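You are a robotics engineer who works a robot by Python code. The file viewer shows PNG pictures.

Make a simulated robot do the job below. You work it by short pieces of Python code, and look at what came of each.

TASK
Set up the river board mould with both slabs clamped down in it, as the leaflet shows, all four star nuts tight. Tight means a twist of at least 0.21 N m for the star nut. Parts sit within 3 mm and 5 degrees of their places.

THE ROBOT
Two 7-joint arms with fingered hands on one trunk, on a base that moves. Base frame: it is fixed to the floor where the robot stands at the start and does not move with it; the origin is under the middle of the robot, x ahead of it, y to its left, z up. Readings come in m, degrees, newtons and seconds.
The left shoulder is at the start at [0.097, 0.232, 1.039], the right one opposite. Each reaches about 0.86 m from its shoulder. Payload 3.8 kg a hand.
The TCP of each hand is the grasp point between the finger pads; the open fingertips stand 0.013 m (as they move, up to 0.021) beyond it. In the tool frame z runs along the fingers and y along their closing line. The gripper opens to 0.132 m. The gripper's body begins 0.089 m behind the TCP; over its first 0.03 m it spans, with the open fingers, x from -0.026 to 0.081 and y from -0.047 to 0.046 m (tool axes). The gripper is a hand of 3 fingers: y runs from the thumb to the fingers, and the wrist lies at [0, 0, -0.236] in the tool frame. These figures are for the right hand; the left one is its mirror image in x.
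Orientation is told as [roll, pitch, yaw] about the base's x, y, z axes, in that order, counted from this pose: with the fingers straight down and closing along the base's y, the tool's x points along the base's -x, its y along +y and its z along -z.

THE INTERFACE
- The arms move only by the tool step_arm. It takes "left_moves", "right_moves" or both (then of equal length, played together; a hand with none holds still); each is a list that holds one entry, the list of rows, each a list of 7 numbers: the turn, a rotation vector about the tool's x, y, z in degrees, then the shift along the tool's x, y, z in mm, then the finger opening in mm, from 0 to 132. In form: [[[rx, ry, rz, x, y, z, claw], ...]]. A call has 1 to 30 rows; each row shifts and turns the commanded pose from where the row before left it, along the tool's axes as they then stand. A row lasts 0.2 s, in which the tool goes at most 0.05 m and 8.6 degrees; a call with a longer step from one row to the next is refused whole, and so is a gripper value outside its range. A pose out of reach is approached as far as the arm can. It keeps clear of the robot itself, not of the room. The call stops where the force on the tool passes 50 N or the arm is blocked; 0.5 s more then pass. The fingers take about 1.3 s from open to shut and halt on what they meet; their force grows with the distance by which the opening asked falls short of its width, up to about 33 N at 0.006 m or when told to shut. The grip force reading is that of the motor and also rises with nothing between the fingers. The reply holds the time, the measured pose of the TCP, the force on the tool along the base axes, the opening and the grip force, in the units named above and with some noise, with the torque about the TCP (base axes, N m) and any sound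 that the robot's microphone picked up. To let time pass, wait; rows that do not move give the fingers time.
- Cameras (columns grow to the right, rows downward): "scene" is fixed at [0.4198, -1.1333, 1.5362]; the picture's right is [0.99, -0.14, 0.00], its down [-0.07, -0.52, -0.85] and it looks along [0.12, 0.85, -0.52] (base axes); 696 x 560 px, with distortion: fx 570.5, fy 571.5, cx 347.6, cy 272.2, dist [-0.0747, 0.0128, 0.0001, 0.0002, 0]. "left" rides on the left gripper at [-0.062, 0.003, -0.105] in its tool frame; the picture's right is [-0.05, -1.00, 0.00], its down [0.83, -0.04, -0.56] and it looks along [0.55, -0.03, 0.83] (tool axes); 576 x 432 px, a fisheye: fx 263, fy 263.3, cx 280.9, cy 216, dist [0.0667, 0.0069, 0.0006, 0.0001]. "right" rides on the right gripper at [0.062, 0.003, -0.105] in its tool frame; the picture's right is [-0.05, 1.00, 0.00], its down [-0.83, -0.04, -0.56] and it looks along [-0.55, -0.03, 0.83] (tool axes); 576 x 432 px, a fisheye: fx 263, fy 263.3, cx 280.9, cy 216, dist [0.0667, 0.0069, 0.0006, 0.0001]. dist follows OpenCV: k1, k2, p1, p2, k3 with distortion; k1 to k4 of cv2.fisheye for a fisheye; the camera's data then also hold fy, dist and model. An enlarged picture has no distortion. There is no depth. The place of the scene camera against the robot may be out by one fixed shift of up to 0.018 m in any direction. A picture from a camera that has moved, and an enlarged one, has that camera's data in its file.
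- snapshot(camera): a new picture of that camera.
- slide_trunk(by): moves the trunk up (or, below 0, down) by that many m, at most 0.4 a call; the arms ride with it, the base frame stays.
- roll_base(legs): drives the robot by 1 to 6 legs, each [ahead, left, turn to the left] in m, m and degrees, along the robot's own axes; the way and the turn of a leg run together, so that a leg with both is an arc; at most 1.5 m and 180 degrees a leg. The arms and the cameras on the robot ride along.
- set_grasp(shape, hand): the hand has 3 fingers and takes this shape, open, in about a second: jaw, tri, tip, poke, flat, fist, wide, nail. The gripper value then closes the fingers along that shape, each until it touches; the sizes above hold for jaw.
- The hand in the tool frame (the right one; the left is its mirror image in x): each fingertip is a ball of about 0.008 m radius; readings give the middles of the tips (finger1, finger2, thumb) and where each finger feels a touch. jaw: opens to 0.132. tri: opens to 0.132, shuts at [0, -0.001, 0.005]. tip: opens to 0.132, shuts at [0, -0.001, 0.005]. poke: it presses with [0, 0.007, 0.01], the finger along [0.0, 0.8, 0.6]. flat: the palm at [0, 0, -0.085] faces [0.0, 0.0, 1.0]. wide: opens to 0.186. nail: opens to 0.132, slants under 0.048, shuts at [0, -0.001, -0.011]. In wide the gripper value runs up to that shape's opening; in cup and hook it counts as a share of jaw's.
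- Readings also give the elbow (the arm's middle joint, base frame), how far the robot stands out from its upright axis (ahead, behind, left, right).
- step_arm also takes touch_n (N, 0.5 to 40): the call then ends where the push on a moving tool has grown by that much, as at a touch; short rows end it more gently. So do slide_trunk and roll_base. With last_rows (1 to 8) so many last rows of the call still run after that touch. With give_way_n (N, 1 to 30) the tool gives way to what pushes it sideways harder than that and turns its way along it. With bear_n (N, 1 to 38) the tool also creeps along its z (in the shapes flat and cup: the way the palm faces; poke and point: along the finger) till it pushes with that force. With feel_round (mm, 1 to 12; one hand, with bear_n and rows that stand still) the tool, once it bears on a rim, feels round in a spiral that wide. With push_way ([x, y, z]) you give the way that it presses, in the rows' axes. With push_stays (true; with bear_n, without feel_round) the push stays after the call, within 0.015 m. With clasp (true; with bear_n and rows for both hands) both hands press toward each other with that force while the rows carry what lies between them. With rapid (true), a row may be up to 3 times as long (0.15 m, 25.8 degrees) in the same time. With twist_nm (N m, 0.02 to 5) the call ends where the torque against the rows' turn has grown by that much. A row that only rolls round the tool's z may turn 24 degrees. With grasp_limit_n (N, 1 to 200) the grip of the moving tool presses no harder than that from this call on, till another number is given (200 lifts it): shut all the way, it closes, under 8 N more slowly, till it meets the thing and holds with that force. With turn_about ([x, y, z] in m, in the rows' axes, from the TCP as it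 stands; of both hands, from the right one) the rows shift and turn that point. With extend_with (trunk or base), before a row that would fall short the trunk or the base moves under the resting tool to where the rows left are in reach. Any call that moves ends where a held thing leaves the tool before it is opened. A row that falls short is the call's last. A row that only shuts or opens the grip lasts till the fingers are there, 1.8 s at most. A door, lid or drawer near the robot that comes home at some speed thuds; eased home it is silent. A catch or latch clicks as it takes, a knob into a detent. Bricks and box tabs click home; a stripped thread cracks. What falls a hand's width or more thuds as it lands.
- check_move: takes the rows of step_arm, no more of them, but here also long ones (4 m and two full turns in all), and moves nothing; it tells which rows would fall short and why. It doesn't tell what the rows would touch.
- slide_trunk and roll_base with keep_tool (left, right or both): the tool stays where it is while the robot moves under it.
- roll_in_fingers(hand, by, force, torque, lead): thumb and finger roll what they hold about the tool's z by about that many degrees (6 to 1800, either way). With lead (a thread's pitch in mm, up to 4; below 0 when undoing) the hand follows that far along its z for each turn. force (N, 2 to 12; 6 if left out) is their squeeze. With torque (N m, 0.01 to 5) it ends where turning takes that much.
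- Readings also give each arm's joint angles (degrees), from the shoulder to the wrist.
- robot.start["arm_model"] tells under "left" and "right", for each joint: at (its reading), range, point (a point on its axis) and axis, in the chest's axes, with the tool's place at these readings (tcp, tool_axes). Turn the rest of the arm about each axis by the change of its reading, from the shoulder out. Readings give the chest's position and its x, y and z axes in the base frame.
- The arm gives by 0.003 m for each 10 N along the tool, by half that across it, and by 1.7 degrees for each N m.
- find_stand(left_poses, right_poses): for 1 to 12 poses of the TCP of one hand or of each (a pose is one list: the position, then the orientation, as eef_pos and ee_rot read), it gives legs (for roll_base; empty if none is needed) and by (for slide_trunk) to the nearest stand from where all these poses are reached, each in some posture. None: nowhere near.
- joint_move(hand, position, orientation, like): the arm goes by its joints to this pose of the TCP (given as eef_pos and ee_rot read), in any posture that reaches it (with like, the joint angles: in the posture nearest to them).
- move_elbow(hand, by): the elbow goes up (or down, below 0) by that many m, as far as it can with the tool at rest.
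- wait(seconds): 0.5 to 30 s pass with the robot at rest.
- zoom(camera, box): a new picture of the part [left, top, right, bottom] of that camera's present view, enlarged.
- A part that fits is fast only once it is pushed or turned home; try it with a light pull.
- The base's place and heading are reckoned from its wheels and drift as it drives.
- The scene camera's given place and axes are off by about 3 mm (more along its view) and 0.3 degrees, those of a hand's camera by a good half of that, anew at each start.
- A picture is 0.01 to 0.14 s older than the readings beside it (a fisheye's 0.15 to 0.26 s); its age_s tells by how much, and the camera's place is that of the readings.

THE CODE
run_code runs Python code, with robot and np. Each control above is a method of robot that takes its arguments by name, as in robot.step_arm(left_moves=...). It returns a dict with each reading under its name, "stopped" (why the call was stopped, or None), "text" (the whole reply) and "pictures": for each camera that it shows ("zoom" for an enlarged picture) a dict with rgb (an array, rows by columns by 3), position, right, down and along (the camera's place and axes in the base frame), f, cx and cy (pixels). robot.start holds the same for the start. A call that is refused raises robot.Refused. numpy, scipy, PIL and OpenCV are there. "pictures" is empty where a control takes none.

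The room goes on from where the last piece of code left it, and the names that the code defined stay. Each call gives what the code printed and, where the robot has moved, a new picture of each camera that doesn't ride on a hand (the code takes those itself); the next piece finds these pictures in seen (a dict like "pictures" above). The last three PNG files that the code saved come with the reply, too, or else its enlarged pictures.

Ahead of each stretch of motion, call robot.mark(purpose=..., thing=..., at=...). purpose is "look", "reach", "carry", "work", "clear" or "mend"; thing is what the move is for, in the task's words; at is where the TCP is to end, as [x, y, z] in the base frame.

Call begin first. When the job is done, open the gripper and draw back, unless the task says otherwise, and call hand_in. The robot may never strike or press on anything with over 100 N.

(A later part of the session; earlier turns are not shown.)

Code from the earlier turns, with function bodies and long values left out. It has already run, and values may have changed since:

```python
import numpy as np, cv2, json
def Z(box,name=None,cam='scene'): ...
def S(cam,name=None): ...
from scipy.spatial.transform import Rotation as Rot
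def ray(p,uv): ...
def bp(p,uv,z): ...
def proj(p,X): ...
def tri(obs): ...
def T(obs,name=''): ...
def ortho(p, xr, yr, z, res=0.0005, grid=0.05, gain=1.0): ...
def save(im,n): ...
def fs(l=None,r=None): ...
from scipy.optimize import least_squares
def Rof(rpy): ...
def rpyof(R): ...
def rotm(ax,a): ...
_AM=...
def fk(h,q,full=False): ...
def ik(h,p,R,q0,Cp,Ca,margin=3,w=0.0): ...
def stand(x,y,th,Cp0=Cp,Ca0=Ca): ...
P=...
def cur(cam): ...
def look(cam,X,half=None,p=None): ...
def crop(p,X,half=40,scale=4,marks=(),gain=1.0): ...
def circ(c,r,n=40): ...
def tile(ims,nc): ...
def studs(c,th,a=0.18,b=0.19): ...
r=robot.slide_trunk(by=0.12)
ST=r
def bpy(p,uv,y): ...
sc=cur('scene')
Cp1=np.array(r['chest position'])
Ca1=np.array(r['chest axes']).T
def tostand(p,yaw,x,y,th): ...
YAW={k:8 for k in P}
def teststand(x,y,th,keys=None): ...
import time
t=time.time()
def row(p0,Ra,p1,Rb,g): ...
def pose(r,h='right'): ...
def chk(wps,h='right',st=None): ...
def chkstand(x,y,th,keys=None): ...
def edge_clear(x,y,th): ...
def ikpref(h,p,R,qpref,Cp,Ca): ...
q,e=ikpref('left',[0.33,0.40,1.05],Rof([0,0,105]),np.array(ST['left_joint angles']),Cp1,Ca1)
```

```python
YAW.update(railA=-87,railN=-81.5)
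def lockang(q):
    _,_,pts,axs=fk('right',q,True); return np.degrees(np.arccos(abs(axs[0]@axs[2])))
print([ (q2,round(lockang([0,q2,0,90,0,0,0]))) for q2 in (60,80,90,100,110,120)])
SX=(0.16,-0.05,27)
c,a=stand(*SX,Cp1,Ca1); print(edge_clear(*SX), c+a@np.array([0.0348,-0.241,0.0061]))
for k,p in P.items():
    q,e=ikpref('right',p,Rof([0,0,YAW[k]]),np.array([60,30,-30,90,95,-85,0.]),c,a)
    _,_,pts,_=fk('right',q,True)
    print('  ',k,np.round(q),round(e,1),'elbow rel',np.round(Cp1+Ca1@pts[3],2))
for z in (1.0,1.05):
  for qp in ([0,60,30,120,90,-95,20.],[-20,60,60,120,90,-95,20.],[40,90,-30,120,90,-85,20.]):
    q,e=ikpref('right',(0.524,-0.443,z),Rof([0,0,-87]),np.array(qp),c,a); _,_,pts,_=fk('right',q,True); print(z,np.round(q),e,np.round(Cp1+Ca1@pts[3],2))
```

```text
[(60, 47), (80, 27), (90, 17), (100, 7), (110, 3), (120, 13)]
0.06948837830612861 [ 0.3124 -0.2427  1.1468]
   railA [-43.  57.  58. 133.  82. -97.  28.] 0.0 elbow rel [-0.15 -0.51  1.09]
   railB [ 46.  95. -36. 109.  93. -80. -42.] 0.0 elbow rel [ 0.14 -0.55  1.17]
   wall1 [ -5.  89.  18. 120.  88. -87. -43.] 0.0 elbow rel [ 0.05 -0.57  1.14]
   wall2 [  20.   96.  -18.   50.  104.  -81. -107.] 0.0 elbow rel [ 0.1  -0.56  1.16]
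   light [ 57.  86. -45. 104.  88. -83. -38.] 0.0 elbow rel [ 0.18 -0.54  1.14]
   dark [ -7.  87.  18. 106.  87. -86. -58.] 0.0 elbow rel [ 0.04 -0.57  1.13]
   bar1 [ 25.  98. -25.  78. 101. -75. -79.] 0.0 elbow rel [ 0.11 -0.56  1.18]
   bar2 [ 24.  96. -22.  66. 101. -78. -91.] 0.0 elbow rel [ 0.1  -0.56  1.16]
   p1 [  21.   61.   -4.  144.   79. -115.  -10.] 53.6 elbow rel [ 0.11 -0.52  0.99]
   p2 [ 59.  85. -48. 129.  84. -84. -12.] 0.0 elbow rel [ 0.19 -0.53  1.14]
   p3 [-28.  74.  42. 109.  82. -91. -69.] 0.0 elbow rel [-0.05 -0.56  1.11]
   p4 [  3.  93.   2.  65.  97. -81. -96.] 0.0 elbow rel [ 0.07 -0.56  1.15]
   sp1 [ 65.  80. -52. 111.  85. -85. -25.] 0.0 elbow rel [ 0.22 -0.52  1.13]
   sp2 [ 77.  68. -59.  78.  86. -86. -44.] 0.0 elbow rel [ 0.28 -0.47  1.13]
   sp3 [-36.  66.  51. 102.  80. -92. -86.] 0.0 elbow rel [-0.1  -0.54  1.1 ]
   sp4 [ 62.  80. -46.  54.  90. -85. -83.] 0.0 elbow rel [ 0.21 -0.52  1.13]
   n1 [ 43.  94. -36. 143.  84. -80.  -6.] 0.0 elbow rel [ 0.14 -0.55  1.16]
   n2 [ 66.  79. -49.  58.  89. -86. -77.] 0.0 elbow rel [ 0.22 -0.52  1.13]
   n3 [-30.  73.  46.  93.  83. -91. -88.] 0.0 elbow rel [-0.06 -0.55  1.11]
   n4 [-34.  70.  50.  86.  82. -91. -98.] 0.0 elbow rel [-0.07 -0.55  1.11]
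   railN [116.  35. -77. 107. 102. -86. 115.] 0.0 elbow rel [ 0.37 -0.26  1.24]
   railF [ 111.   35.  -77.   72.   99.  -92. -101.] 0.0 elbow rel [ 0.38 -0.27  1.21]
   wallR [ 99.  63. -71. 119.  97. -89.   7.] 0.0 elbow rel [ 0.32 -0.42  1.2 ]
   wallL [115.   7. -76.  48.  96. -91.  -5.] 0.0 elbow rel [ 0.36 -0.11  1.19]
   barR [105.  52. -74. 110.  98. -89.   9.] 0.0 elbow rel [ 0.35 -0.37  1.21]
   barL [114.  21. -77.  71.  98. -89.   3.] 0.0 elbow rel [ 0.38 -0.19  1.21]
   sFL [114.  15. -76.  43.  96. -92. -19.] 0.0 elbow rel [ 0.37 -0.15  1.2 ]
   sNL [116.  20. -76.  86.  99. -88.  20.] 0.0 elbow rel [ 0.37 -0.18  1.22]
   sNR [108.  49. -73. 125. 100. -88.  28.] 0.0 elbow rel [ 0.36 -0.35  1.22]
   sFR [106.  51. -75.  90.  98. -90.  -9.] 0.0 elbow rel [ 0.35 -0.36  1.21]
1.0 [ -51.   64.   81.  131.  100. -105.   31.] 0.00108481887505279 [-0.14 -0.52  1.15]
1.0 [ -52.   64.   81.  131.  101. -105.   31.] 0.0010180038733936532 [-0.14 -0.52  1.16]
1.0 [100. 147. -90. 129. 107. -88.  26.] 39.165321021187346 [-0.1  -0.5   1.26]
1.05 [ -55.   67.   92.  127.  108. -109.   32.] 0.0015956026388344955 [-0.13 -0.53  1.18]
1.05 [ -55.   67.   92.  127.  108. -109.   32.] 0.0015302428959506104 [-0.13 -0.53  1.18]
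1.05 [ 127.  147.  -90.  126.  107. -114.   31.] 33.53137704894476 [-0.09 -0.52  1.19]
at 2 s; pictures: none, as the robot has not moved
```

```python
from scipy.spatial.transform import Slerp
def upd(r):
    global ST
    if 'right_eef_pos' in r: ST=r
    return r
def brief(r,h='right'):
    print('t',r.get('clock'),'pos',np.array(r[h+'_eef_pos']),'rot',r[h+'_ee_rot'],'F',r[h+'_force'],'M',r[h+'_moment'],'w',r[h+'_grip_width'],'gf',r[h+'_finger_force'],'q',r[h+'_joint angles'],'stopped:',r['stopped'])
    known=('clock','left_','right_','trunk travel','robot x','stands out','chest ')
    for l in r['text'].split('\n'):
        if not l.startswith(known) or 'touch' in l.split(':')[0]: print('   >',l)
def asR(o): 
    return Rof([0,0,o]) if np.ndim(o)==0 else (Rof(o) if np.ndim(o)==1 else np.array(o))
def plan(p0,Ra,g0,wps,v=0.04,w=7.5,rad=0.05,ease=True):
    # wps: (pos, orientation, grip)
    Ps=[np.array(p0,float)]+[np.array(x[0],float) for x in wps]; Rs=[Ra]+[asR(x[1]) for x in wps]; Gs=[g0]+[x[2] for x in wps]
    cost=[max(np.linalg.norm(Ps[i+1]-Ps[i])/v,np.degrees(Rot.from_matrix(Rs[i].T@Rs[i+1]).magnitude())/w,1e-3) for i in range(len(wps))]
    s=np.r_[0,np.cumsum(cost)]; sl=Slerp(s,Rot.from_matrix(np.array(Rs))); Pa=np.array(Ps)
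    def lin(t): return np.array([np.interp(t,s,Pa[:,k]) for k in range(3)])
    def pos(t):
        for i in range(1,len(s)-1):
            ri=rad[i-1] if np.ndim(rad) else rad
            l0=np.linalg.norm(Pa[i]-Pa[i-1]); l1=np.linalg.norm(Pa[i+1]-Pa[i])
            a=cost[i-1]*min(0.5,ri/max(l0,1e-6)); b=cost[i]*min(0.5,ri/max(l1,1e-6))
            if a>0 and b>0 and s[i]-a<t<s[i]+b:
                u=(t-s[i]+a)/(a+b); return (1-u)**2*lin(s[i]-a)+2*u*(1-u)*Pa[i]+u*u*lin(s[i]+b)
        return lin(t)
    n=max(1,int(np.ceil(s[-1]+(1.3 if ease and s[-1]>1.5 else 0))))
    while True:
        wt=np.ones(n)
        if ease and n>=4: wt[0]=0.55; wt[-1]=0.35; wt[-2]=0.8
        ts=np.cumsum(wt)/wt.sum()*s[-1]; ts[-1]=s[-1]
        rows=[];p,R=Ps[0],Ra
        for t in ts:
            q=pos(t); Rb=sl(min(t,s[-1])).as_matrix(); g=float(np.interp(t,s,Gs))
            rows.append(row(p,R,q,Rb,g)); p,R=q,Rb
        A=np.array(rows)
        if np.linalg.norm(A[:,:3],axis=1).max()<8.5 and np.linalg.norm(A[:,3:6],axis=1).max()<49.5: return rows
        n+=1
GR={'left':132.,'right':132.}
def go(wps,h='right',v=0.04,w=7.5,rad=0.05,check=True,start=None,hold=0,ease=True,**kw):
    p,R=start or pose(ST,h)
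    wps=[(x[0],x[1],x[2] if len(x)>2 else None) for x in wps]
    g=GR[h]; W=[]
    for x in wps:
        g=g if x[2] is None else x[2]; W.append((x[0],x[1],g))
    rows=plan(p,R,GR[h],W,v,w,rad,ease)+[[0,0,0,0,0,0,float(g)]]*hold
    if check and len(rows)<=30:
        t=robot.check_move(**{h+'_moves':[rows]})['text']
        if not t.startswith('every row'): print('CHECK:',t); return None
    for i in range(0,len(rows),30):
        r=upd(robot.step_arm(**{h+'_moves':[rows[i:i+30]]},**kw))
        if r['stopped']: break
    GR[h]=g; brief(r,h); return r
def rel(p,R,S=SX):
    Rz=Rot.from_euler('z',-S[2],degrees=True).as_matrix(); return Rz@(np.array(p)-[S[0],S[1],0]),Rz@R
RL=Rof([0,0,132])@Rot.from_euler('y',25,degrees=True).as_matrix(); print(RL)
pl,Rl=rel([0.325,0.425,1.06],RL); print(pl,rpyof(Rl))
robot.mark(purpose='clear',thing='left hand, out of the way of the mould',at=[float(x) for x in pl])
r=go([([0.48,0.22,1.14],[0,-5,50]),(pl,Rl)],'left',v=0.045,w=8,rad=0.15)
pr,Rr=rel([0.53,-0.443,1.0],Rof([0,0,-87]))
robot.mark(purpose='reach',thing='long rail',at=[0.524,-0.443,0.89])
r=upd(robot.joint_move(hand='right',position=[float(x) for x in pr],orientation=[float(x) for x in rpyof(Rr)],like=[-45,64,75,131,97,-103,30])); brief(r); print(pr,rpyof(Rr)); print(r['text'])
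```

```text
[[ 0.6064 -0.7431  0.2828]
 [-0.6735 -0.6691 -0.3141]
 [ 0.4226  0.     -0.9063]]
[0.3627 0.3483 1.06  ] [ -0.  25. 105.]
t 5.6 pos [0.3634 0.3474 1.0592] rot [-0.5, 25.4, 104.7] F [0.8, -0.5, 0.1] M [0.01, 0.02, 0.03] w 0.132 gf 0.0 q [111.4, 117.5, -86.7, 119.1, -51.7, 75.2, 37.6] stopped: None
   > left joints allow a turn about the tool's z of: [210.0, -130.0]
t 8.7 pos [ 0.1515 -0.5189  0.9995] rot [0.2, 0.2, -114.1] F [0.5, 0.0, -0.4] M [0.0, 0.0, -0.01] w 0.132 gf 0.1 q [-49.0, 64.7, 80.4, 129.6, 100.0, -106.3, 31.5] stopped: None
[ 0.1513 -0.5181  1.    ] [   0.    0. -114.]
clock: 8.7
left_eef_pos: [0.3638, 0.3471, 1.0592]
left_ee_rot: [-0.4, 25.3, 104.7]
left_force: [0.1, 0.1, -0.8]
left_moment: [0.0, 0.0, 0.01]
left_grip_width: 0.132
left_finger_force: 0.0
left_shape: jaw
left_fingertips: [[-0.0115, 0.0739, 0.0057], [0.0121, 0.0744, 0.0047], [0.0001, -0.0754, 0.0031]]
left_joint angles: [111.5, 117.4, -86.6, 119.1, -51.8, 75.4, 37.7]
left_elbow: [0.055, 0.5437, 1.253]
right_eef_pos: [0.1515, -0.5189, 0.9995]
right_ee_rot: [0.2, 0.2, -114.1]
right_force: [0.5, 0.0, -0.4]
right_moment: [0.0, 0.0, -0.01]
right_grip_width: 0.132
right_finger_force: 0.1
right_shape: jaw
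right_fingertips: [[0.012, 0.0743, 0.0047], [-0.0121, 0.0743, 0.0054], [-0.0001, -0.0754, 0.004]]
right_joint angles: [-49.0, 64.7, 80.4, 129.6, 100.0, -106.3, 31.5]
right_elbow: [-0.133, -0.5251, 1.1492]
trunk travel left (down, up): [-0.445, 0.037]
robot x, y, heading: [0.0009, 0.0017, 0.2]
stands out: [0.45, 0.28, 0.619, 0.594]
chest position: [0.0119, -0.0002, 1.1508]
chest axes: [[0.9598, 0.0, -0.2808], [0.0, 1.0, 0.0], [0.2808, 0.0, 0.9598]]
at 9 s; pictures: scene
```

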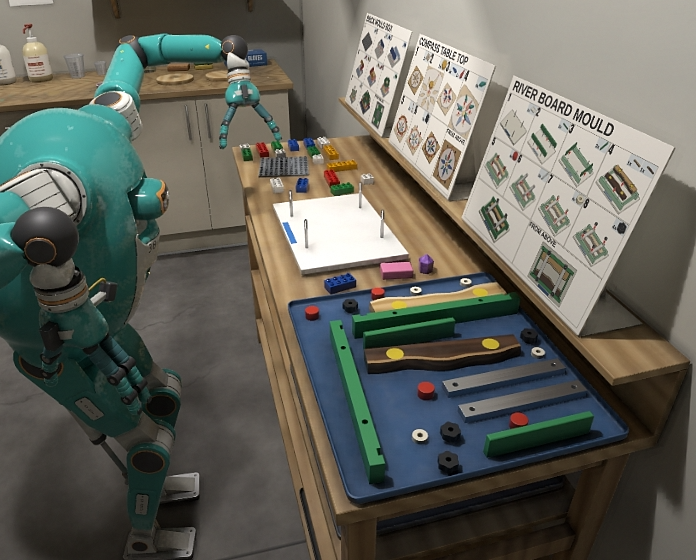

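```python
def chkw(wps,S=SX):
    t=chk([rel(p,asR(o),S) for p,o in wps]); return t.split('\n')[0][:330]
def up(k,z=1.0): return ((P[k][0],P[k][1],z),YAW[k])
def at(k): return (P[k],YAW[k])
mid=lambda y:((0.60,-0.2,1.01),y)
for S_ in (SX,(0.175,-0.045,28)):
    print(S_)
    print('A',chkw([at('railA'),up('railA'),mid(-85),up('railN'),((0.471,0.149,0.905),-81.5)],S_))
    print('B',chkw([mid(-85),up('railN'),up('railB'),at('railB'),up('railB'),up('railF'),((0.658,0.178,0.905),98.5)],S_))
    for a_,b_ in (('wall1','wallL'),('wall2','wallR'),('bar1','barL'),('sp2','sFL'),('n2','sFL'),('n1','sNL'),('n4','sNR'),('sp4','sFR')):
        print(a_,chkw([mid(-40),up('railF')[:1]+(8,),up(a_),at(a_),up(a_),mid(8),up(b_),at(b_),((P[b_][0],P[b_][1],0.905),8)],S_))
```

```text
(0.16, -0.05, 27)
A right hand would fall short: row 4, 5 (row 4: joint 2 at its end (1 is at the shoulder); short by 0.183 m and 2.0 degrees; another posture of the arm reaches the last pose; with extend_with the robot looks for a place from which the rows are in reach)
B right hand would fall short: row 2, 3, 6, 7 (row 2: joint 2 at its end (1 is at the shoulder); short by 0.18 m and 2.0 degrees; another posture of the arm reaches the last pose; with extend_with the robot looks for a place from which the rows are in reach)
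wall1 right hand would fall short: row 2, 3, 7, 8, 9 (row 2: joint 2 at its end (1 is at the shoulder); short by 0.202 m and 25.0 degrees; another posture of the arm reaches the last pose; with extend_with the robot looks for a place from which the rows are in reach)
wall2 right hand would fall short: row 2, 3, 4, 7, 8, 9 (row 2: joint 2 at its end (1 is at the shoulder); short by 0.202 m and 25.0 degrees; another posture of the arm reaches the last pose; with extend_with the robot looks for a place from which the rows are in reach)
bar1 right hand would fall short: row 2, 3, 7, 8, 9 (row 2: joint 2 at its end (1 is at the shoulder); short by 0.202 m and 25.0 degrees; another posture of the arm reaches the last pose; with extend_with the robot looks for a place from which the rows are in reach)
sp2 right hand would fall short: row 2, 3, 4, 5, 7, 8, 9 (row 2: joint 2 at its end (1 is at the shoulder); short by 0.202 m and 25.0 degrees; another posture of the arm reaches the last pose; with extend_with the robot looks for a place from which the rows are in reach)
n2 right hand would fall short: row 2, 3, 4, 7, 8, 9 (row 2: joint 2 at its end (1 is at the shoulder); short by 0.202 m and 25.0 degrees; another posture of the arm reaches the last pose; with extend_with the robot looks for a place from which the rows are in reach)
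n1 right hand would fall short: row 2, 3, 7, 8, 9 (row 2: joint 2 at its end (1 is at the shoulder); short by 0.202 m and 25.0 degrees; another posture of the arm reaches the last pose; with extend_with the robot looks for a place from which the rows are in reach)
n4 right hand would fall short: row 2, 3, 7, 8, 9 (row 2: joint 2 at its end (1 is at the shoulder); short by 0.202 m and 25.0 degrees; another posture of the arm reaches the last pose; with extend_with the robot looks for a place from which the rows are in reach)
sp4 right hand would fall short: row 2, 3, 4, 7, 8, 9 (row 2: joint 2 at its end (1 is at the shoulder); short by 0.202 m and 25.0 degrees; another posture of the arm reaches the last pose; with extend_with the robot looks for a place from which the rows are in reach)
(0.175, -0.045, 28)
A right hand would fall short: row 4, 5 (row 4: joint 2 at its end (1 is at the shoulder); short by 0.174 m and 1.0 degrees; another posture of the arm reaches the last pose; with extend_with the robot looks for a place from which the rows are in reach)
B right hand would fall short: row 2, 3, 6, 7 (row 2: joint 2 at its end (1 is at the shoulder); short by 0.173 m and 2.0 degrees; another posture of the arm reaches the last pose; with extend_with the robot looks for a place from which the rows are in reach)
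wall1 right hand would fall short: row 2, 3, 7, 8, 9 (row 2: joint 2 at its end (1 is at the shoulder); short by 0.186 m and 23.0 degrees; another posture of the arm reaches the last pose; with extend_with the robot looks for a place from which the rows are in reach)
wall2 right hand would fall short: row 2, 3, 7, 8, 9 (row 2: joint 2 at its end (1 is at the shoulder); short by 0.186 m and 23.0 degrees; another posture of the arm reaches the last pose; with extend_with the robot looks for a place from which the rows are in reach)
bar1 right hand would fall short: row 2, 3, 7, 8, 9 (row 2: joint 2 at its end (1 is at the shoulder); short by 0.186 m and 23.0 degrees; another posture of the arm reaches the last pose; with extend_with the robot looks for a place from which the rows are in reach)
sp2 right hand would fall short: row 2, 3, 4, 7, 8, 9 (row 2: joint 2 at its end (1 is at the shoulder); short by 0.186 m and 23.0 degrees; another posture of the arm reaches the last pose; with extend_with the robot looks for a place from which the rows are in reach)
n2 right hand would fall short: row 2, 3, 7, 8, 9 (row 2: joint 2 at its end (1 is at the shoulder); short by 0.186 m and 23.0 degrees; another posture of the arm reaches the last pose; with extend_with the robot looks for a place from which the rows are in reach)
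n1 right hand would fall short: row 2, 3, 7, 8, 9 (row 2: joint 2 at its end (1 is at the shoulder); short by 0.186 m and 23.0 degrees; another posture of the arm reaches the last pose; with extend_with the robot looks for a place from which the rows are in reach)
n4 right hand would fall short: row 2, 3, 7, 8, 9 (row 2: joint 2 at its end (1 is at the shoulder); short by 0.186 m and 23.0 degrees; another posture of the arm reaches the last pose; with extend_with the robot looks for a place from which the rows are in reach)
sp4 right hand would fall short: row 2, 3, 7, 8, 9 (row 2: joint 2 at its end (1 is at the shoulder); short by 0.186 m and 23.0 degrees; another posture of the arm reaches the last pose; with extend_with the robot looks for a place from which the rows are in reach)
at 9 s; pictures: scene
```

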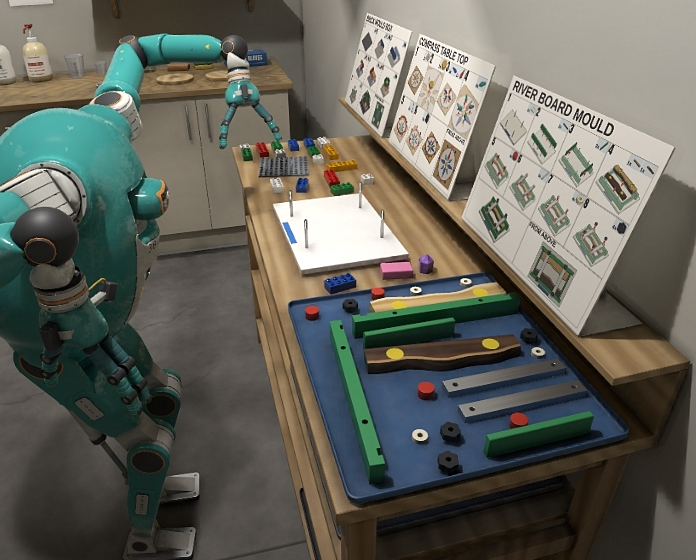

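```python
def sim(q,wps,c,a,h='right',verbose=True):
    p,R=fk(h,q); p=c+a@p; R=a@R; q=np.array(q,float)
    for (p1,o) in wps:
        R1=asR(o); n=int(max(np.linalg.norm(np.array(p1)-p)/0.01,np.degrees(Rot.from_matrix(R.T@R1).magnitude())/3,1))
        sl=Slerp([0,1],Rot.from_matrix(np.array([R,R1])))
        for i in range(1,n+1):
            q,e=ik(h,p+(np.array(p1)-p)*i/n,sl(i/n).as_matrix(),q,c,a,margin=0.5)
        p,R=np.array(p1),R1
        if verbose: print('     ',np.round(p1,2),np.round(q),round(e*1000,1),np.round(c+a@fk(h,q,True)[2][3],2))
    return q
qn=ST['right_joint angles']
paths={
 'low':[at('railA'),up('railA',0.95),((0.60,-0.35,0.95),-85),((0.58,-0.1,0.95),-83),((0.5,0.0,0.99),-82),up('railN')],
 'far':[at('railA'),up('railA',0.95),((0.8,-0.45,0.95),-85),((0.8,-0.1,0.95),-83),up('railN')],
 'near':[at('railA'),up('railA',0.95),((0.54,-0.3,0.95),-85),((0.54,-0.15,0.95),-83),up('railN')],
}
for k,wp in paths.items():
    print(k,chkw(wp)); sim(qn,wp,c,a)
```

```text
low right hand would fall short: row 5, 6 (row 5: joint 2 at its end (1 is at the shoulder); short by 0.038 m and 0.0 degrees; another posture of the arm reaches the last pose; with extend_with the robot looks for a place from which the rows are in reach)
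      [ 0.52 -0.44  0.89] [-47.  59.  58. 133.  83. -93.  29.] 0.0 [ 0.26 -0.58  1.12]
      [ 0.52 -0.44  0.95] [ -49.   61.   71.  133.   93. -100.   30.] 0.0 [ 0.26 -0.58  1.13]
      [ 0.6  -0.35  0.95] [-41.  85.  59. 128.  96. -91.  46.] 0.0 [ 0.39 -0.56  1.18]
      [ 0.58 -0.1   0.95] [-40. 136.  56. 127. 109. -64.  82.] 0.0 [ 0.55 -0.37  1.31]
      [0.5  0.   0.99] [-63. 146.  97. 126. 106. -79. 105.] 36.4 [ 0.58 -0.31  1.27]
      [0.47 0.15 1.  ] [-58. 146.  97. 115. 103. -72. 115.] 216.7 [ 0.58 -0.31  1.28]
far right hand would fall short: row 4, 5 (row 4: joint 1, 2 at its end (1 is at the shoulder); short by 0.01 m and 0.0 degrees; another posture of the arm reaches the last pose; with extend_with the robot looks for a place from which the rows are in reach)
      [ 0.52 -0.44  0.89] [-47.  59.  58. 133.  83. -93.  29.] 0.0 [ 0.26 -0.58  1.12]
      [ 0.52 -0.44  0.95] [ -49.   61.   71.  133.   93. -100.   30.] 0.0 [ 0.26 -0.58  1.13]
      [ 0.8  -0.45  0.95] [-41. 118.  31.  68. 124. -73.   3.] 0.0 [ 0.51 -0.47  1.26]
      [ 0.8  -0.1   0.95] [-66. 146.  75.  74. 113. -75.  45.] 8.0 [ 0.59 -0.32  1.25]
      [0.47 0.15 1.  ] [-41. 146.  77. 120. 113. -58. 107.] 181.2 [ 0.56 -0.31  1.33]
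near right hand would fall short: row 5 (row 5: joint 2 at its end (1 is at the shoulder); short by 0.189 m and 1.0 degrees; another posture of the arm reaches the last pose; with extend_with the robot looks for a place from which the rows are in reach)
      [ 0.52 -0.44  0.89] [-47.  59.  58. 133.  83. -93.  29.] 0.0 [ 0.26 -0.58  1.12]
      [ 0.52 -0.44  0.95] [ -49.   61.   71.  133.   93. -100.   30.] 0.0 [ 0.26 -0.58  1.13]
      [ 0.54 -0.3   0.95] [-41.  86.  61. 142.  97. -90.  61.] 0.0 [ 0.39 -0.56  1.18]
      [ 0.54 -0.15  0.95] [-39. 124.  57. 139. 104. -68.  86.] 0.0 [ 0.52 -0.43  1.29]
      [0.47 0.15 1.  ] [-55. 146.  94. 117. 105. -68. 113.] 203.9 [ 0.58 -0.31  1.29]
at 9 s; pictures: scene
```

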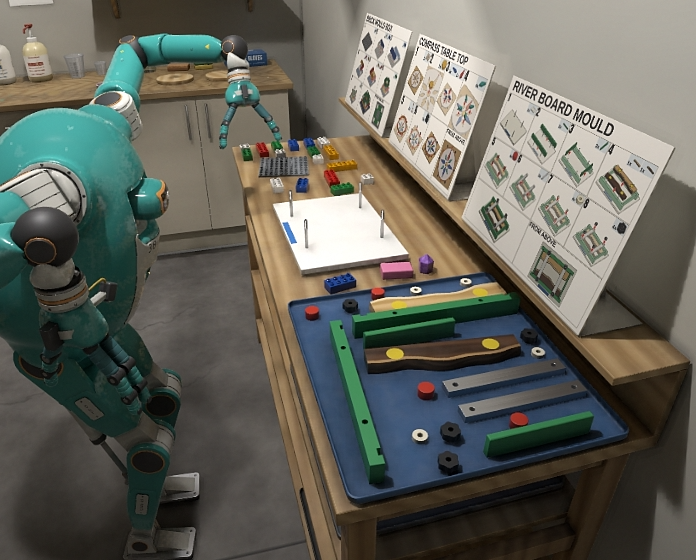

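```python
def elbow_sim(q,by,c,a,h='right'):
    q=np.array(q,float); p,R,pts,_=fk(h,q,True); z0=(c+a@pts[3])[2]; m=_AM[h]
    for it in range(600):
        pp,RR,pts,axs=fk(h,q,True); z=(c+a@pts[3])[2]
        if (z-z0-by)*np.sign(by)>=0: break
        J=np.vstack([np.cross(axs,pp-pts).T,0.3*axs.T]); n=np.linalg.svd(J)[2][-1]
        dz=(c+a@fk(h,q+n*0.01,True)[2][3])[2]-z
        qn_=q+n*np.sign(dz*by)*1.0
        if (qn_<m['rg'][:,0]+2).any() or (qn_>m['rg'][:,1]-2).any(): break
        q,e=ik(h,c+a@p,a@R,qn_,c,a,margin=0.5)
    return q
for via in [(0.62,-0.30,0.95),(0.64,-0.27,0.95),(0.62,-0.24,0.95)]:
    print(via)
    q=sim(qn,[at('railA'),up('railA',0.95),(via,-85)],c,a,verbose=False); print('   ',np.round(q),c+a@fk('right',q,True)[2][3])
    for by in (-0.08,-0.12):
        q1=elbow_sim(q,by,c,a); print('   by',by,np.round(q1),c+a@fk('right',q1,True)[2][3])
        q2=sim(q1,[((0.58,-0.1,0.97),-83),up('railN')],c,a)
```

```text
(0.62, -0.3, 0.95)
    [-38.  96.  54. 126.  99. -85.  53.] [ 0.4386 -0.5368  1.2089]
   by -0.08 [  -7.   85.   34.  127.   93. -101.   55.] [ 0.4487 -0.538   1.1274]
      [ 0.58 -0.1   0.97] [-16. 146.  31. 127. 125. -52.  72.] 0.1 [ 0.51 -0.34  1.38]
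      [0.47 0.15 1.  ] [-55. 146.  93. 117. 105. -68. 113.] 199.1 [ 0.58 -0.31  1.29]
   by -0.12 [   1.   78.   31.  128.   90. -109.   55.] [ 0.4553 -0.5294  1.0881]
      [ 0.58 -0.1   0.97] [  63.   68.  -25.  133.   94. -112.   94.] 0.0 [ 0.6  -0.38  1.09]
      [0.47 0.15 1.  ] [  95.   25.  -50.  106.   87. -113.  117.] 0.2 [ 0.61 -0.09  1.12]
(0.64, -0.27, 0.95)
    [-38. 105.  51. 122. 101. -80.  55.] [ 0.4697 -0.5112  1.2344]
   by -0.08 [  4.  91.  20. 124.  95. -96.  58.] [ 0.4797 -0.5203  1.1529]
      [ 0.58 -0.1   0.97] [  65.   70.  -29.  133.   95. -109.   94.] 0.0 [ 0.6  -0.38  1.11]
      [0.47 0.15 1.  ] [  96.   25.  -51.  106.   87. -113.  117.] 0.2 [ 0.61 -0.09  1.12]
   by -0.12 [  11.   84.   19.  125.   92. -104.   59.] [ 0.4851 -0.5153  1.1136]
      [ 0.58 -0.1   0.97] [  62.   67.  -25.  133.   94. -113.   94.] 0.0 [ 0.6  -0.37  1.09]
      [0.47 0.15 1.  ] [  95.   25.  -50.  106.   87. -113.  117.] 0.2 [ 0.61 -0.09  1.12]
(0.62, -0.24, 0.95)
    [-38. 108.  52. 126. 102. -77.  63.] [ 0.4815 -0.4983  1.2458]
   by -0.08 [ 13.  94.  11. 129.  97. -94.  66.] [ 0.4938 -0.5102  1.1646]
      [ 0.58 -0.1   0.97] [  64.   70.  -28.  133.   95. -109.   94.] 0.0 [ 0.6  -0.38  1.11]
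      [0.47 0.15 1.  ] [  95.   25.  -50.  106.   87. -113.  117.] 0.2 [ 0.61 -0.09  1.12]
   by -0.12 [  17.   86.   11.  130.   94. -101.   66.] [ 0.4991 -0.5065  1.1253]
      [ 0.58 -0.1   0.97] [  63.   67.  -25.  133.   94. -112.   94.] 0.0 [ 0.6  -0.38  1.09]
      [0.47 0.15 1.  ] [  95.   25.  -50.  106.   87. -113.  117.] 0.2 [ 0.61 -0.09  1.12]
at 9 s; pictures: none, as the robot has not moved
```

```python
q=sim(qn,[at('railA'),up('railA',0.95),((0.63,-0.25,0.95),-85)],c,a,verbose=False); q=elbow_sim(q,-0.10,c,a)
q=sim(q,[((0.58,-0.1,0.97),-83),up('railN')],c,a)
for a_,b_ in (('railB','railF'),('wall2','wallR'),('wall1','wallL'),('dark','railN'),('p3','sNR'),('bar2','barR'),('sp3','sNR'),('n4','sNR'),('n1','sNL'),('n2','sFL')):
    print(a_); yb=98 if a_ in('railB','dark') else 8
    q=sim(q,[mid(8),up(a_,0.96),at(a_),up(a_,0.96),mid(8),(P[b_],yb)],c,a)
```

```text
[ 0.58 -0.1   0.97] [  63.   69.  -26.  133.   94. -111.   94.] 0.0 [ 0.6  -0.38  1.1 ]
      [0.47 0.15 1.  ] [  95.   25.  -50.  106.   87. -113.  117.] 0.2 [ 0.61 -0.09  1.12]
railB
      [ 0.6  -0.2   1.01] [  40.   85.    2.  132.  104. -110.  -14.] 0.0 [ 0.54 -0.47  1.14]
      [ 0.72 -0.25  0.96] [  36.   82.   -3.  108.   88. -107.  -41.] 0.0 [ 0.54 -0.47  1.11]
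      [ 0.72 -0.25  0.89] [  30.   78.   -6.  108.   80. -100.  -43.] 0.2 [ 0.53 -0.47  1.08]
      [ 0.72 -0.25  0.96] [  36.   82.   -3.  108.   88. -107.  -41.] 0.2 [ 0.54 -0.47  1.11]
      [ 0.6  -0.2   1.01] [  40.   85.    2.  132.  103. -111.  -14.] 0.0 [ 0.54 -0.47  1.14]
      [0.66 0.18 0.99] [  98.   29.  -51.   72.   78. -108. -101.] 0.0 [ 0.62 -0.11  1.14]
wall2
      [ 0.6  -0.2   1.01] [ 42.  98.  -8. 132. 108. -97. -18.] 0.1 [ 0.52 -0.48  1.2 ]
      [ 0.79 -0.58  0.96] [  21.   89.   13.   49.   78. -101. -107.] 0.0 [ 0.51 -0.5   1.14]
      [ 0.79 -0.58  0.89] [  18.   83.   11.   50.   76.  -95. -107.] 0.1 [ 0.5  -0.5   1.11]
      [ 0.79 -0.58  0.96] [  21.   89.   13.   49.   78. -101. -107.] 0.2 [ 0.51 -0.5   1.14]
      [ 0.6  -0.2   1.01] [ 14. 121.  10. 130. 117. -75. -27.] 0.0 [ 0.48 -0.47  1.31]
      [0.59 0.02 0.96] [-66. 146.  90. 115. 103. -75.  -2.] 29.6 [ 0.59 -0.32  1.25]
wall1
      [ 0.6  -0.2   1.01] [-64. 113.  91. 127. 108. -86. -23.] 0.0 [ 0.5  -0.48  1.26]
      [ 0.66 -0.3   0.96] [-66. 102.  77. 117. 102. -79. -46.] 0.0 [ 0.45 -0.52  1.25]
      [ 0.66 -0.3   0.89] [-66. 106.  64. 117.  97. -66. -44.] 0.0 [ 0.47 -0.51  1.24]
      [ 0.66 -0.3   0.96] [-60. 102.  72. 117. 102. -80. -46.] 0.0 [ 0.45 -0.52  1.24]
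      [ 0.6  -0.2   1.01] [-54. 113.  80. 127. 109. -85. -23.] 0.0 [ 0.49 -0.48  1.26]
      [0.54 0.31 0.96] [-64. 146.  95. 101.  94. -65.  26.] 391.5 [ 0.59 -0.32  1.26]
dark
      [ 0.6  -0.2   1.01] [-66. 113.  92. 127. 108. -86. -23.] 0.2 [ 0.5  -0.48  1.26]
      [ 0.7  -0.36  0.96] [-65. 102.  73. 103. 104. -79. -61.] 0.0 [ 0.45 -0.52  1.24]
      [ 0.7  -0.36  0.87] [-66. 107.  57. 103. 102. -63. -60.] 0.0 [ 0.47 -0.51  1.24]
      [ 0.7  -0.36  0.96] [-59. 101.  68. 104. 103. -80. -60.] 0.0 [ 0.45 -0.52  1.24]
      [ 0.6  -0.2   1.01] [-52. 113.  78. 127. 109. -85. -23.] 0.0 [ 0.49 -0.48  1.26]
      [0.47 0.15 0.99] [-49. 146.  84. 116. 107. -65. -66.] 216.4 [ 0.57 -0.31  1.31]
p3
      [ 0.6  -0.2   1.01] [-47. 113.  74. 127. 110. -85. -23.] 0.2 [ 0.49 -0.48  1.26]
      [ 0.65 -0.45  0.96] [-53.  84.  66. 109.  97. -89. -69.] 0.0 [ 0.37 -0.57  1.2 ]
      [ 0.65 -0.45  0.87] [-53.  87.  50. 108.  93. -72. -69.] 0.0 [ 0.38 -0.56  1.2 ]
      [ 0.65 -0.45  0.96] [-53.  84.  66. 109.  97. -89. -70.] 0.0 [ 0.37 -0.57  1.2 ]
      [ 0.6  -0.2   1.01] [-47. 113.  74. 127. 110. -85. -23.] 0.0 [ 0.49 -0.48  1.26]
      [0.48 0.06 0.98] [-48. 146.  80. 123. 109. -65.  18.] 110.2 [ 0.57 -0.31  1.31]
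bar2
      [ 0.6  -0.2   1.01] [-49. 113.  76. 127. 110. -85. -23.] 0.0 [ 0.49 -0.48  1.26]
      [ 0.8  -0.49  0.96] [-63. 115.  56.  59. 119. -78. -96.] 0.0 [ 0.51 -0.48  1.25]
      [ 0.8  -0.49  0.87] [ -66.  124.   32.   58.  141.  -60. -104.] 0.1 [ 0.54 -0.45  1.24]
      [ 0.8  -0.49  0.96] [-45. 117.  33.  60. 125. -76. -97.] 0.0 [ 0.51 -0.47  1.25]
      [ 0.6  -0.2   1.01] [-29. 113.  56. 127. 111. -84. -24.] 0.0 [ 0.49 -0.48  1.27]
      [0.58 0.08 0.97] [-65. 146.  93. 110. 102. -75.   5.] 108.6 [ 0.59 -0.32  1.26]
sp3
      [ 0.6  -0.2   1.01] [-66. 113.  92. 127. 108. -86. -23.] 0.2 [ 0.5  -0.48  1.26]
      [ 0.62 -0.54  0.96] [-65.  76.  72. 102.  99. -85. -86.] 0.2 [ 0.32 -0.57  1.22]
      [ 0.62 -0.54  0.87] [-61.  79.  53. 101.  96. -70. -86.] 0.0 [ 0.33 -0.57  1.2 ]
      [ 0.62 -0.54  0.96] [-65.  76.  72. 102.  99. -85. -86.] 0.2 [ 0.32 -0.57  1.22]
      [ 0.6  -0.2   1.01] [-60. 113.  86. 127. 109. -85. -23.] 0.2 [ 0.5  -0.48  1.26]
      [0.48 0.06 0.98] [-48. 146.  80. 123. 109. -65.  18.] 110.2 [ 0.57 -0.31  1.31]
n4
      [ 0.6  -0.2   1.01] [-49. 113.  76. 127. 110. -85. -23.] 0.0 [ 0.49 -0.48  1.26]
      [ 0.64 -0.6   0.96] [-53.  78.  66.  86.  95. -91. -98.] 0.0 [ 0.34 -0.57  1.19]
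      [ 0.64 -0.6   0.87] [-48.  78.  49.  86.  94. -79. -97.] 0.1 [ 0.35 -0.57  1.17]
      [ 0.64 -0.6   0.96] [-54.  78.  66.  86.  95. -91. -98.] 0.1 [ 0.34 -0.57  1.19]
      [ 0.6  -0.2   1.01] [-49. 113.  76. 127. 110. -85. -23.] 0.2 [ 0.49 -0.48  1.26]
      [0.48 0.06 0.98] [-48. 146.  80. 123. 109. -65.  18.] 110.2 [ 0.57 -0.31  1.31]
n1
      [ 0.6  -0.2   1.01] [-49. 113.  76. 127. 110. -85. -23.] 0.0 [ 0.49 -0.48  1.26]
      [ 0.55 -0.19  0.96] [-53. 114.  72. 138. 103. -76. -13.] 0.0 [ 0.5  -0.47  1.26]
      [ 0.55 -0.19  0.87] [-63. 121.  63. 137.  87. -62.  -7.] 0.0 [ 0.53 -0.45  1.25]
      [ 0.55 -0.19  0.96] [-53. 114.  72. 138. 103. -76. -13.] 0.0 [ 0.5  -0.47  1.26]
      [ 0.6  -0.2   1.01] [-49. 113.  76. 127. 110. -85. -23.] 0.0 [ 0.49 -0.48  1.26]
      [0.46 0.24 0.98] [-46. 146.  80. 112. 104. -57.  30.] 319.0 [ 0.56 -0.31  1.31]
n2
      [ 0.6  -0.2   1.01] [-50. 113.  76. 127. 110. -85. -23.] 0.2 [ 0.49 -0.48  1.26]
      [ 0.88 -0.33  0.96] [-66. 142.  51.  43. 134. -78. -90.] 0.0 [ 0.58 -0.35  1.24]
      [ 0.88 -0.33  0.87] [-66. 146.  29.  50. 154. -60. -94.] 10.7 [ 0.59 -0.34  1.23]
      [ 0.88 -0.33  0.96] [-59. 145.  31.  43. 150. -74. -94.] 0.1 [ 0.58 -0.34  1.25]
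      [ 0.6  -0.2   1.01] [ 17. 126.   4. 130. 120. -70. -30.] 0.0 [ 0.47 -0.45  1.33]
      [0.64 0.27 0.98] [-65. 146.  94.  92.  97. -67.   9.] 328.5 [ 0.59 -0.32  1.26]
at 9 s; pictures: none, as the robot has not moved
```

```python
qa=sim(qn,[at('railA'),up('railA',0.95),((0.62,-0.33,0.99),-85)],c,a)
qb,e=ik('right',(0.60,-0.15,1.0),Rof([0,0,-84]),[100,92,-68,128,105,-88,75],c,a); print(np.round(qb),e)
for t in np.linspace(0,1,7):
    p,R=fk('right',qa+(qb-qa)*t); print('   j',c+a@p,rpyof(a@R))
q=sim(qb,[up('railN')],c,a)
for a_,b_ in (('railB','railF'),('wall2','wallR'),('wall1','wallL'),('dark','railN'),('p3','sNR'),('bar2','barR'),('sp3','sNR'),('n4','sNR'),('n1','sNL'),('n2','sFL')):
    print(a_); yb=98 if a_ in('railB','dark') else 8
    q=sim(q,[((0.62,-0.2,0.98),8),up(a_,0.95)],c,a,verbose=False); q=sim(q,[at(a_)],c,a); q=sim(q,[up(a_,0.95),((0.62,-0.2,0.98),8)],c,a,verbose=False); q=sim(q,[(P[b_],yb)],c,a)
```

```text
[ 0.52 -0.44  0.89] [-47.  59.  58. 133.  83. -93.  29.] 0.0 [ 0.26 -0.58  1.12]
      [ 0.52 -0.44  0.95] [ -49.   61.   71.  133.   93. -100.   30.] 0.0 [ 0.26 -0.58  1.13]
      [ 0.62 -0.33  0.99] [-40.  91.  64. 123. 102. -94.  48.] 0.2 [ 0.42 -0.55  1.2 ]
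[ 98.  97. -69. 133. 107. -86.  80.] 1.806778017875655e-05
   j [ 0.6199 -0.3299  0.99  ] [  0.0098  -0.0103 -85.0107]
   j [ 0.618  -0.2803  0.9705] [ -1.5771   4.3611 -83.7769]
   j [ 0.6146 -0.2334  0.9625] [ -2.7399   6.4803 -81.9876]
   j [ 0.6102 -0.1951  0.9637] [ -3.21     6.4933 -80.4639]
   j [ 0.606  -0.1686  0.9717] [ -2.8883   4.8897 -79.9714]
   j [ 0.6027 -0.1541  0.9843] [ -1.7774   2.429  -81.0721]
   j [ 0.6  -0.15  1.  ] [  0.0018  -0.0024 -84.0003]
      [0.47 0.15 1.  ] [115.  35. -74. 107. 102. -89. 115.] 0.2 [ 0.61 -0.11  1.24]
railB
      [ 0.72 -0.25  0.89] [ 76. 100. -73. 110.  97. -72. -42.] 0.2 [ 0.54 -0.47  1.22]
      [0.66 0.18 0.99] [ 107.   34.  -69.   72.   93.  -96. -100.] 0.0 [ 0.62 -0.12  1.19]
wall2
      [ 0.79 -0.58  0.89] [  68.  103.  -89.   52.  127.  -70. -112.] 0.2 [ 0.52 -0.48  1.21]
      [0.59 0.02 0.96] [ 97.  62. -68. 119.  96. -91.   8.] 0.2 [ 0.64 -0.28  1.19]
wall1
      [ 0.66 -0.3   0.89] [ 73. 115. -77. 124.  98. -63. -45.] 0.0 [ 0.47 -0.5   1.26]
      [0.54 0.31 0.96] [114.   6. -72.  48.  92. -92.  -5.] 0.0 [0.53 0.01 1.18]
dark
      [ 0.7  -0.36  0.87] [ 70. 114. -81. 110. 103. -60. -60.] 0.2 [ 0.48 -0.5   1.25]
      [0.47 0.15 0.99] [107.  32. -66. 107.  96. -96. -63.] 0.2 [ 0.62 -0.11  1.19]
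p3
      [ 0.65 -0.45  0.87] [ 72. 127. -94. 113. 107. -52. -75.] 0.0 [ 0.41 -0.52  1.28]
      [0.48 0.06 0.98] [103.  48. -67. 125.  98. -93.  29.] 0.2 [ 0.64 -0.2   1.19]
bar2
      [ 0.8  -0.49  0.87] [ 65. 103. -80.  68. 117. -67. -95.] 0.1 [ 0.52 -0.48  1.21]
      [0.58 0.08 0.97] [ 99.  51. -66. 110.  95. -95.  10.] 0.2 [ 0.64 -0.22  1.18]
sp3
      [ 0.62 -0.54  0.87] [  76.  132. -107.  104.  115.  -49.  -95.] 0.0 [ 0.38 -0.53  1.29]
      [0.48 0.06 0.98] [101.  47. -65. 125.  97. -94.  29.] 0.2 [ 0.64 -0.19  1.18]
n4
      [ 0.64 -0.6   0.87] [  77.  128. -110.   88.  125.  -53. -110.] 0.0 [ 0.4  -0.52  1.28]
      [0.48 0.06 0.98] [101.  47. -64. 125.  97. -95.  29.] 0.2 [ 0.64 -0.19  1.18]
n1
      [ 0.55 -0.19  0.87] [ 33.  87. -23. 143.  83. -88.  -7.] 0.0 [ 0.53 -0.48  1.13]
      [0.46 0.24 0.98] [ 100.   12.  -56.   86.   80. -107.   20.] 0.0 [ 0.57 -0.03  1.13]
n2
      [ 0.88 -0.33  0.87] [ 58.  73. -29.  58.  76. -93. -78.] 0.1 [ 0.59 -0.41  1.1 ]
      [0.64 0.27 0.98] [ 106.   11.  -54.   43.   73. -102.  -20.] 0.0 [ 0.56 -0.01  1.16]
at 9 s; pictures: none, as the robot has not moved
```

```python
th=np.radians(27-0.2); V=np.array([[np.sin(th),-(1-np.cos(th))],[1-np.cos(th),np.sin(th)]])/th
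al=np.linalg.solve(V,[0.159,-0.052]); print(al)
robot.mark(purpose='reach',thing='long rail',at=[0.524,-0.443,0.89])
r=upd(robot.roll_base(legs=[[float(al[0]),float(al[1]),26.8]])); print(r['text'])
save(cur('right')['rgb'],'a.png'); save(cur('left')['rgb'],'b.png'); save(cur('scene')['rgb'],'c.png')
```

```text
[ 0.1439 -0.0882]
clock: 10.8
left_eef_pos: [0.3308, 0.421, 1.0592]
left_ee_rot: [-0.3, 25.3, 131.2]
left_force: [0.5, -0.3, -0.4]
left_moment: [0.02, 0.02, -0.04]
left_grip_width: 0.132
left_finger_force: 0.1
left_shape: jaw
left_fingertips: [[-0.0115, 0.0739, 0.0057], [0.0121, 0.0744, 0.0047], [0.0001, -0.0754, 0.0031]]
left_joint angles: [111.6, 117.4, -86.6, 119.1, -51.8, 75.4, 37.7]
left_elbow: [-0.0336, 0.4584, 1.256]
right_eef_pos: [0.5285, -0.4475, 1.0003]
right_ee_rot: [-0.1, 0.1, -87.4]
right_force: [0.9, -0.2, -0.3]
right_moment: [-0.02, 0.0, -0.01]
right_grip_width: 0.132
right_finger_force: 0.0
right_shape: jaw
right_fingertips: [[0.012, 0.0743, 0.0047], [-0.0121, 0.0743, 0.0054], [-0.0001, -0.0754, 0.004]]
right_joint angles: [-49.0, 64.9, 80.3, 129.5, 100.1, -106.5, 31.4]
right_elbow: [0.2759, -0.5813, 1.1482]
trunk travel left (down, up): [-0.445, 0.037]
robot x, y, heading: [0.1593, -0.053, 26.7]
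stands out: [0.45, 0.28, 0.618, 0.595]
chest position: [0.1719, -0.0474, 1.1486]
chest axes: [[0.858, 0.43, -0.281], [-0.448, 0.894, 0.0002], [0.2513, 0.1258, 0.9597]]
at 11 s; pictures: scene, a.png, b.png, c.png
```

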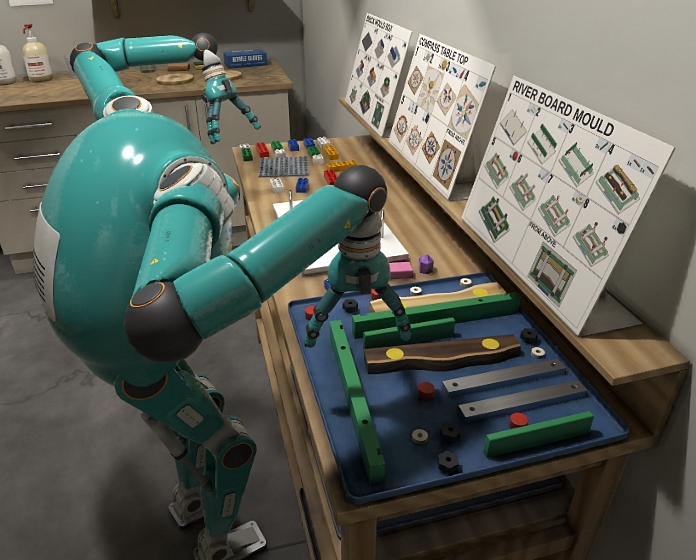

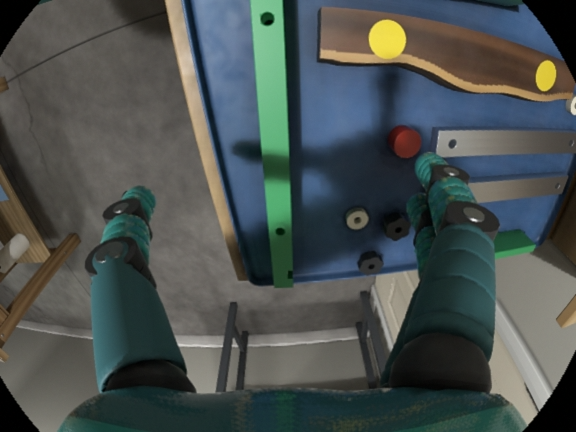

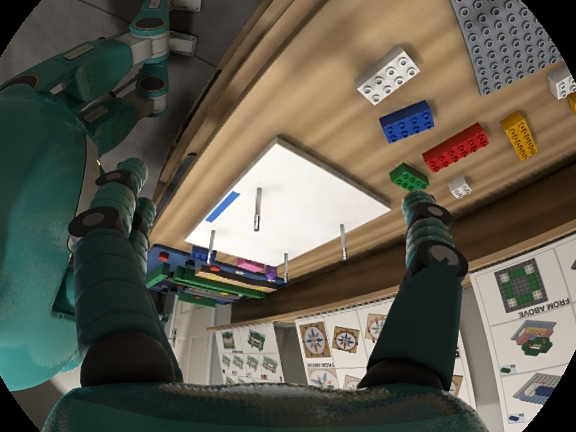

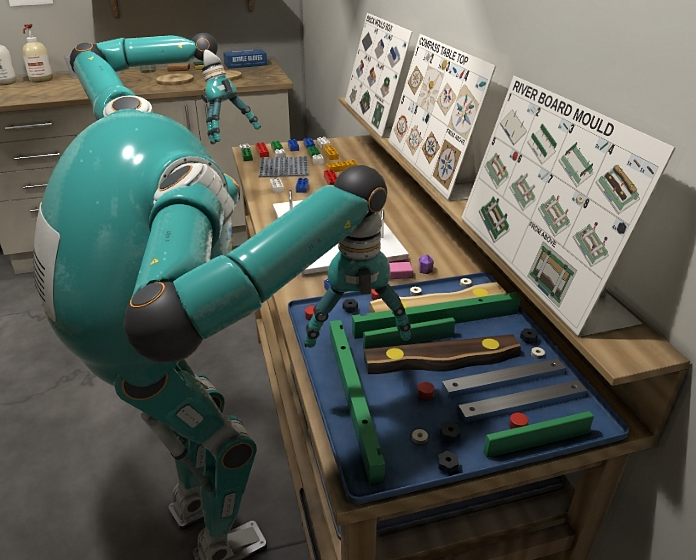

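```python
from scipy.ndimage import map_coordinates, gaussian_filter, gaussian_filter1d
rs=[robot.snapshot(camera='right') for i in range(6)]
print(rs[0].keys())
print(np.array([np.r_[x['pictures']['right']['position'],x['pictures']['right']['along'],x['pictures']['right']['right']] for x in rs]))
def samp(p,X):
    uv=proj(p,X.reshape(-1,3)); im=p.setdefault('_f',None)
    if im is None: im=p['_f']=np.stack([gaussian_filter(p['rgb'][...,k].astype(float),0.8) for k in range(3)],-1)
    o=np.stack([map_coordinates(im[...,k],[uv[:,1],uv[:,0]],order=1,mode='nearest') for k in range(3)],-1)
    return o.reshape(X.shape[:-1]+(3,))
def fitcirc(p,c0,r0,search=0.004,fixr=False,arc=None,win=0.0012,sign=0):
    c=np.array(c0,float); an=np.radians(np.linspace(*(arc or (0,356)),72)); D=np.stack([np.cos(an),np.sin(an),0*an],1)
    def grad(c,rr):
        S_=np.log(samp(p,c+D[:,None,:]*rr[None,:,None])+25); g=np.gradient(gaussian_filter1d(S_,1.5,axis=1),axis=1)
        return np.linalg.norm(g,axis=2) if sign==0 else np.maximum(sign*g.mean(2),0)
    if search>0:
        o=np.arange(-search,search+1e-9,max(0.0004,search/12)); O=np.array([(x,y,0) for x in o for y in o])
        dd=max(0.0005,search/10)
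        a_=np.log(samp(p,(c+O)[:,None,:]+D[None,::2]*(r0+dd))+25); b_=np.log(samp(p,(c+O)[:,None,:]+D[None,::2]*(r0-dd))+25)
        sc_=np.sqrt(np.linalg.norm(a_-b_,axis=2)).mean(1) if sign==0 else np.sqrt(np.maximum(sign*(a_-b_).mean(2),0)).mean(1)
        c=c+O[np.argmax(sc_)]
    r=r0
    for wn in (win,win*0.6):
        rr=np.linspace(r-wn,r+wn,41); g=grad(c,rr); k=np.argmax(g[:,1:-1],1)+1; wt=g[np.arange(len(k)),k]
        pts=(c+D*rr[k][:,None])[:,:2]; wt=np.minimum(wt/np.median(wt),1.0)
        f=(lambda x:wt*(np.linalg.norm(pts-x[:2],axis=1)-(r0 if fixr else x[2]))*1e4)
        s=least_squares(f,np.r_[c[:2],r],loss='cauchy',f_scale=1.0,x_scale=1e-3); c[:2]=s.x[:2]; r=r0 if fixr else s.x[2]
    return c,r,np.median(np.abs(s.fun))/10
def oc(p,X,half=0.02,n=320,marks=(),gain=1.0,txt=''):
    X=np.array(X,float); t=np.linspace(half,-half,n)
    G=np.stack(np.broadcast_arrays(X[0]+t[:,None],X[1]+t[None,:],X[2]),-1)
    uv=proj(p,G.reshape(-1,3)).astype(np.float32).reshape(n,n,2)
    im=cv2.remap(p['rgb'],uv[...,0],uv[...,1],cv2.INTER_CUBIC); im=np.clip(im.astype(float)*gain,0,255).astype(np.uint8)
    for mk in marks:
        m=np.array(mk,float).reshape(-1,3); d=m-p['position']; m=p['position']+d*((X[2]-p['position'][2])/d[:,2:3])
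        px=np.stack([(X[1]+half-m[:,1]),(X[0]+half-m[:,0])],1)/(2*half)*(n-1)
        if len(px)==1: cv2.drawMarker(im,tuple(int(round(x)) for x in px[0]),(255,0,255),cv2.MARKER_CROSS,9,1)
        else: cv2.polylines(im,[np.round(px*16).astype(np.int32)],False,(255,0,255),1,cv2.LINE_AA,4)
    if txt: cv2.putText(im,txt,(2,12),0,0.45,(255,255,0),1)
    return im
ims=[]; OBS=[]
for nm,X in (('Ah1',(0.5191,-0.3528,0.901)),('Ah2',(0.529,-0.5327,0.901))):
    for cam in ('right','scene'):
        p=look(cam,X); cc,rr,e=fitcirc(p,X,0.0046,0.008,sign=1); print(nm,cam,cc,rr,e,p['f']); OBS.append((nm,cam,p,cc))
        ims.append(oc(p,cc,0.02,marks=[circ(cc,rr)]))
save(tile(ims,4),'a.png')
for i in (0,2): T([(OBS[i+j][2],proj(OBS[i+j][2],OBS[i+j][3])) for j in (0,1)])
print(np.linalg.norm(OBS[0][3]-OBS[2][3]),np.linalg.norm(OBS[1][3]-OBS[3][3]))
```

```text
dict_keys(['stopped', 'text', 'taken', 'pictures'])
[[ 0.5281 -0.3869  1.1056 -0.005  -0.5553 -0.8317  1.     -0.0068 -0.0015]
 [ 0.5281 -0.3869  1.1056 -0.005  -0.5553 -0.8317  1.     -0.0068 -0.0015]
 [ 0.5281 -0.3869  1.1056 -0.005  -0.5553 -0.8317  1.     -0.0068 -0.0015]
 [ 0.5281 -0.3869  1.1056 -0.005  -0.5553 -0.8317  1.     -0.0068 -0.0015]
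 [ 0.5281 -0.3869  1.1056 -0.005  -0.5553 -0.8317  1.     -0.0068 -0.0015]
 [ 0.5281 -0.3869  1.1056 -0.005  -0.5553 -0.8317  1.     -0.0068 -0.0015]]
Ah1 right [ 0.5186 -0.3592  0.901 ] 0.004809001167385677 0.019467390100161762 1536.7
Ah1 scene [ 0.519  -0.3523  0.901 ] 0.004482111393003032 0.10059945919158302 3193.7
Ah2 right [ 0.5263 -0.5419  0.901 ] 0.0047836379096653754 0.02723406001979366 1865.0
Ah2 scene [ 0.5286 -0.5314  0.901 ] 0.004556982516276231 0.05838525076655125 3155.9
 [ 0.5185 -0.36    0.9072] [0.4, 0.4]
 [ 0.5269 -0.5373  0.9072] [0.6, 0.6]
0.1828687318849433 0.17941564028369514
at 11 s; pictures: a.png
```

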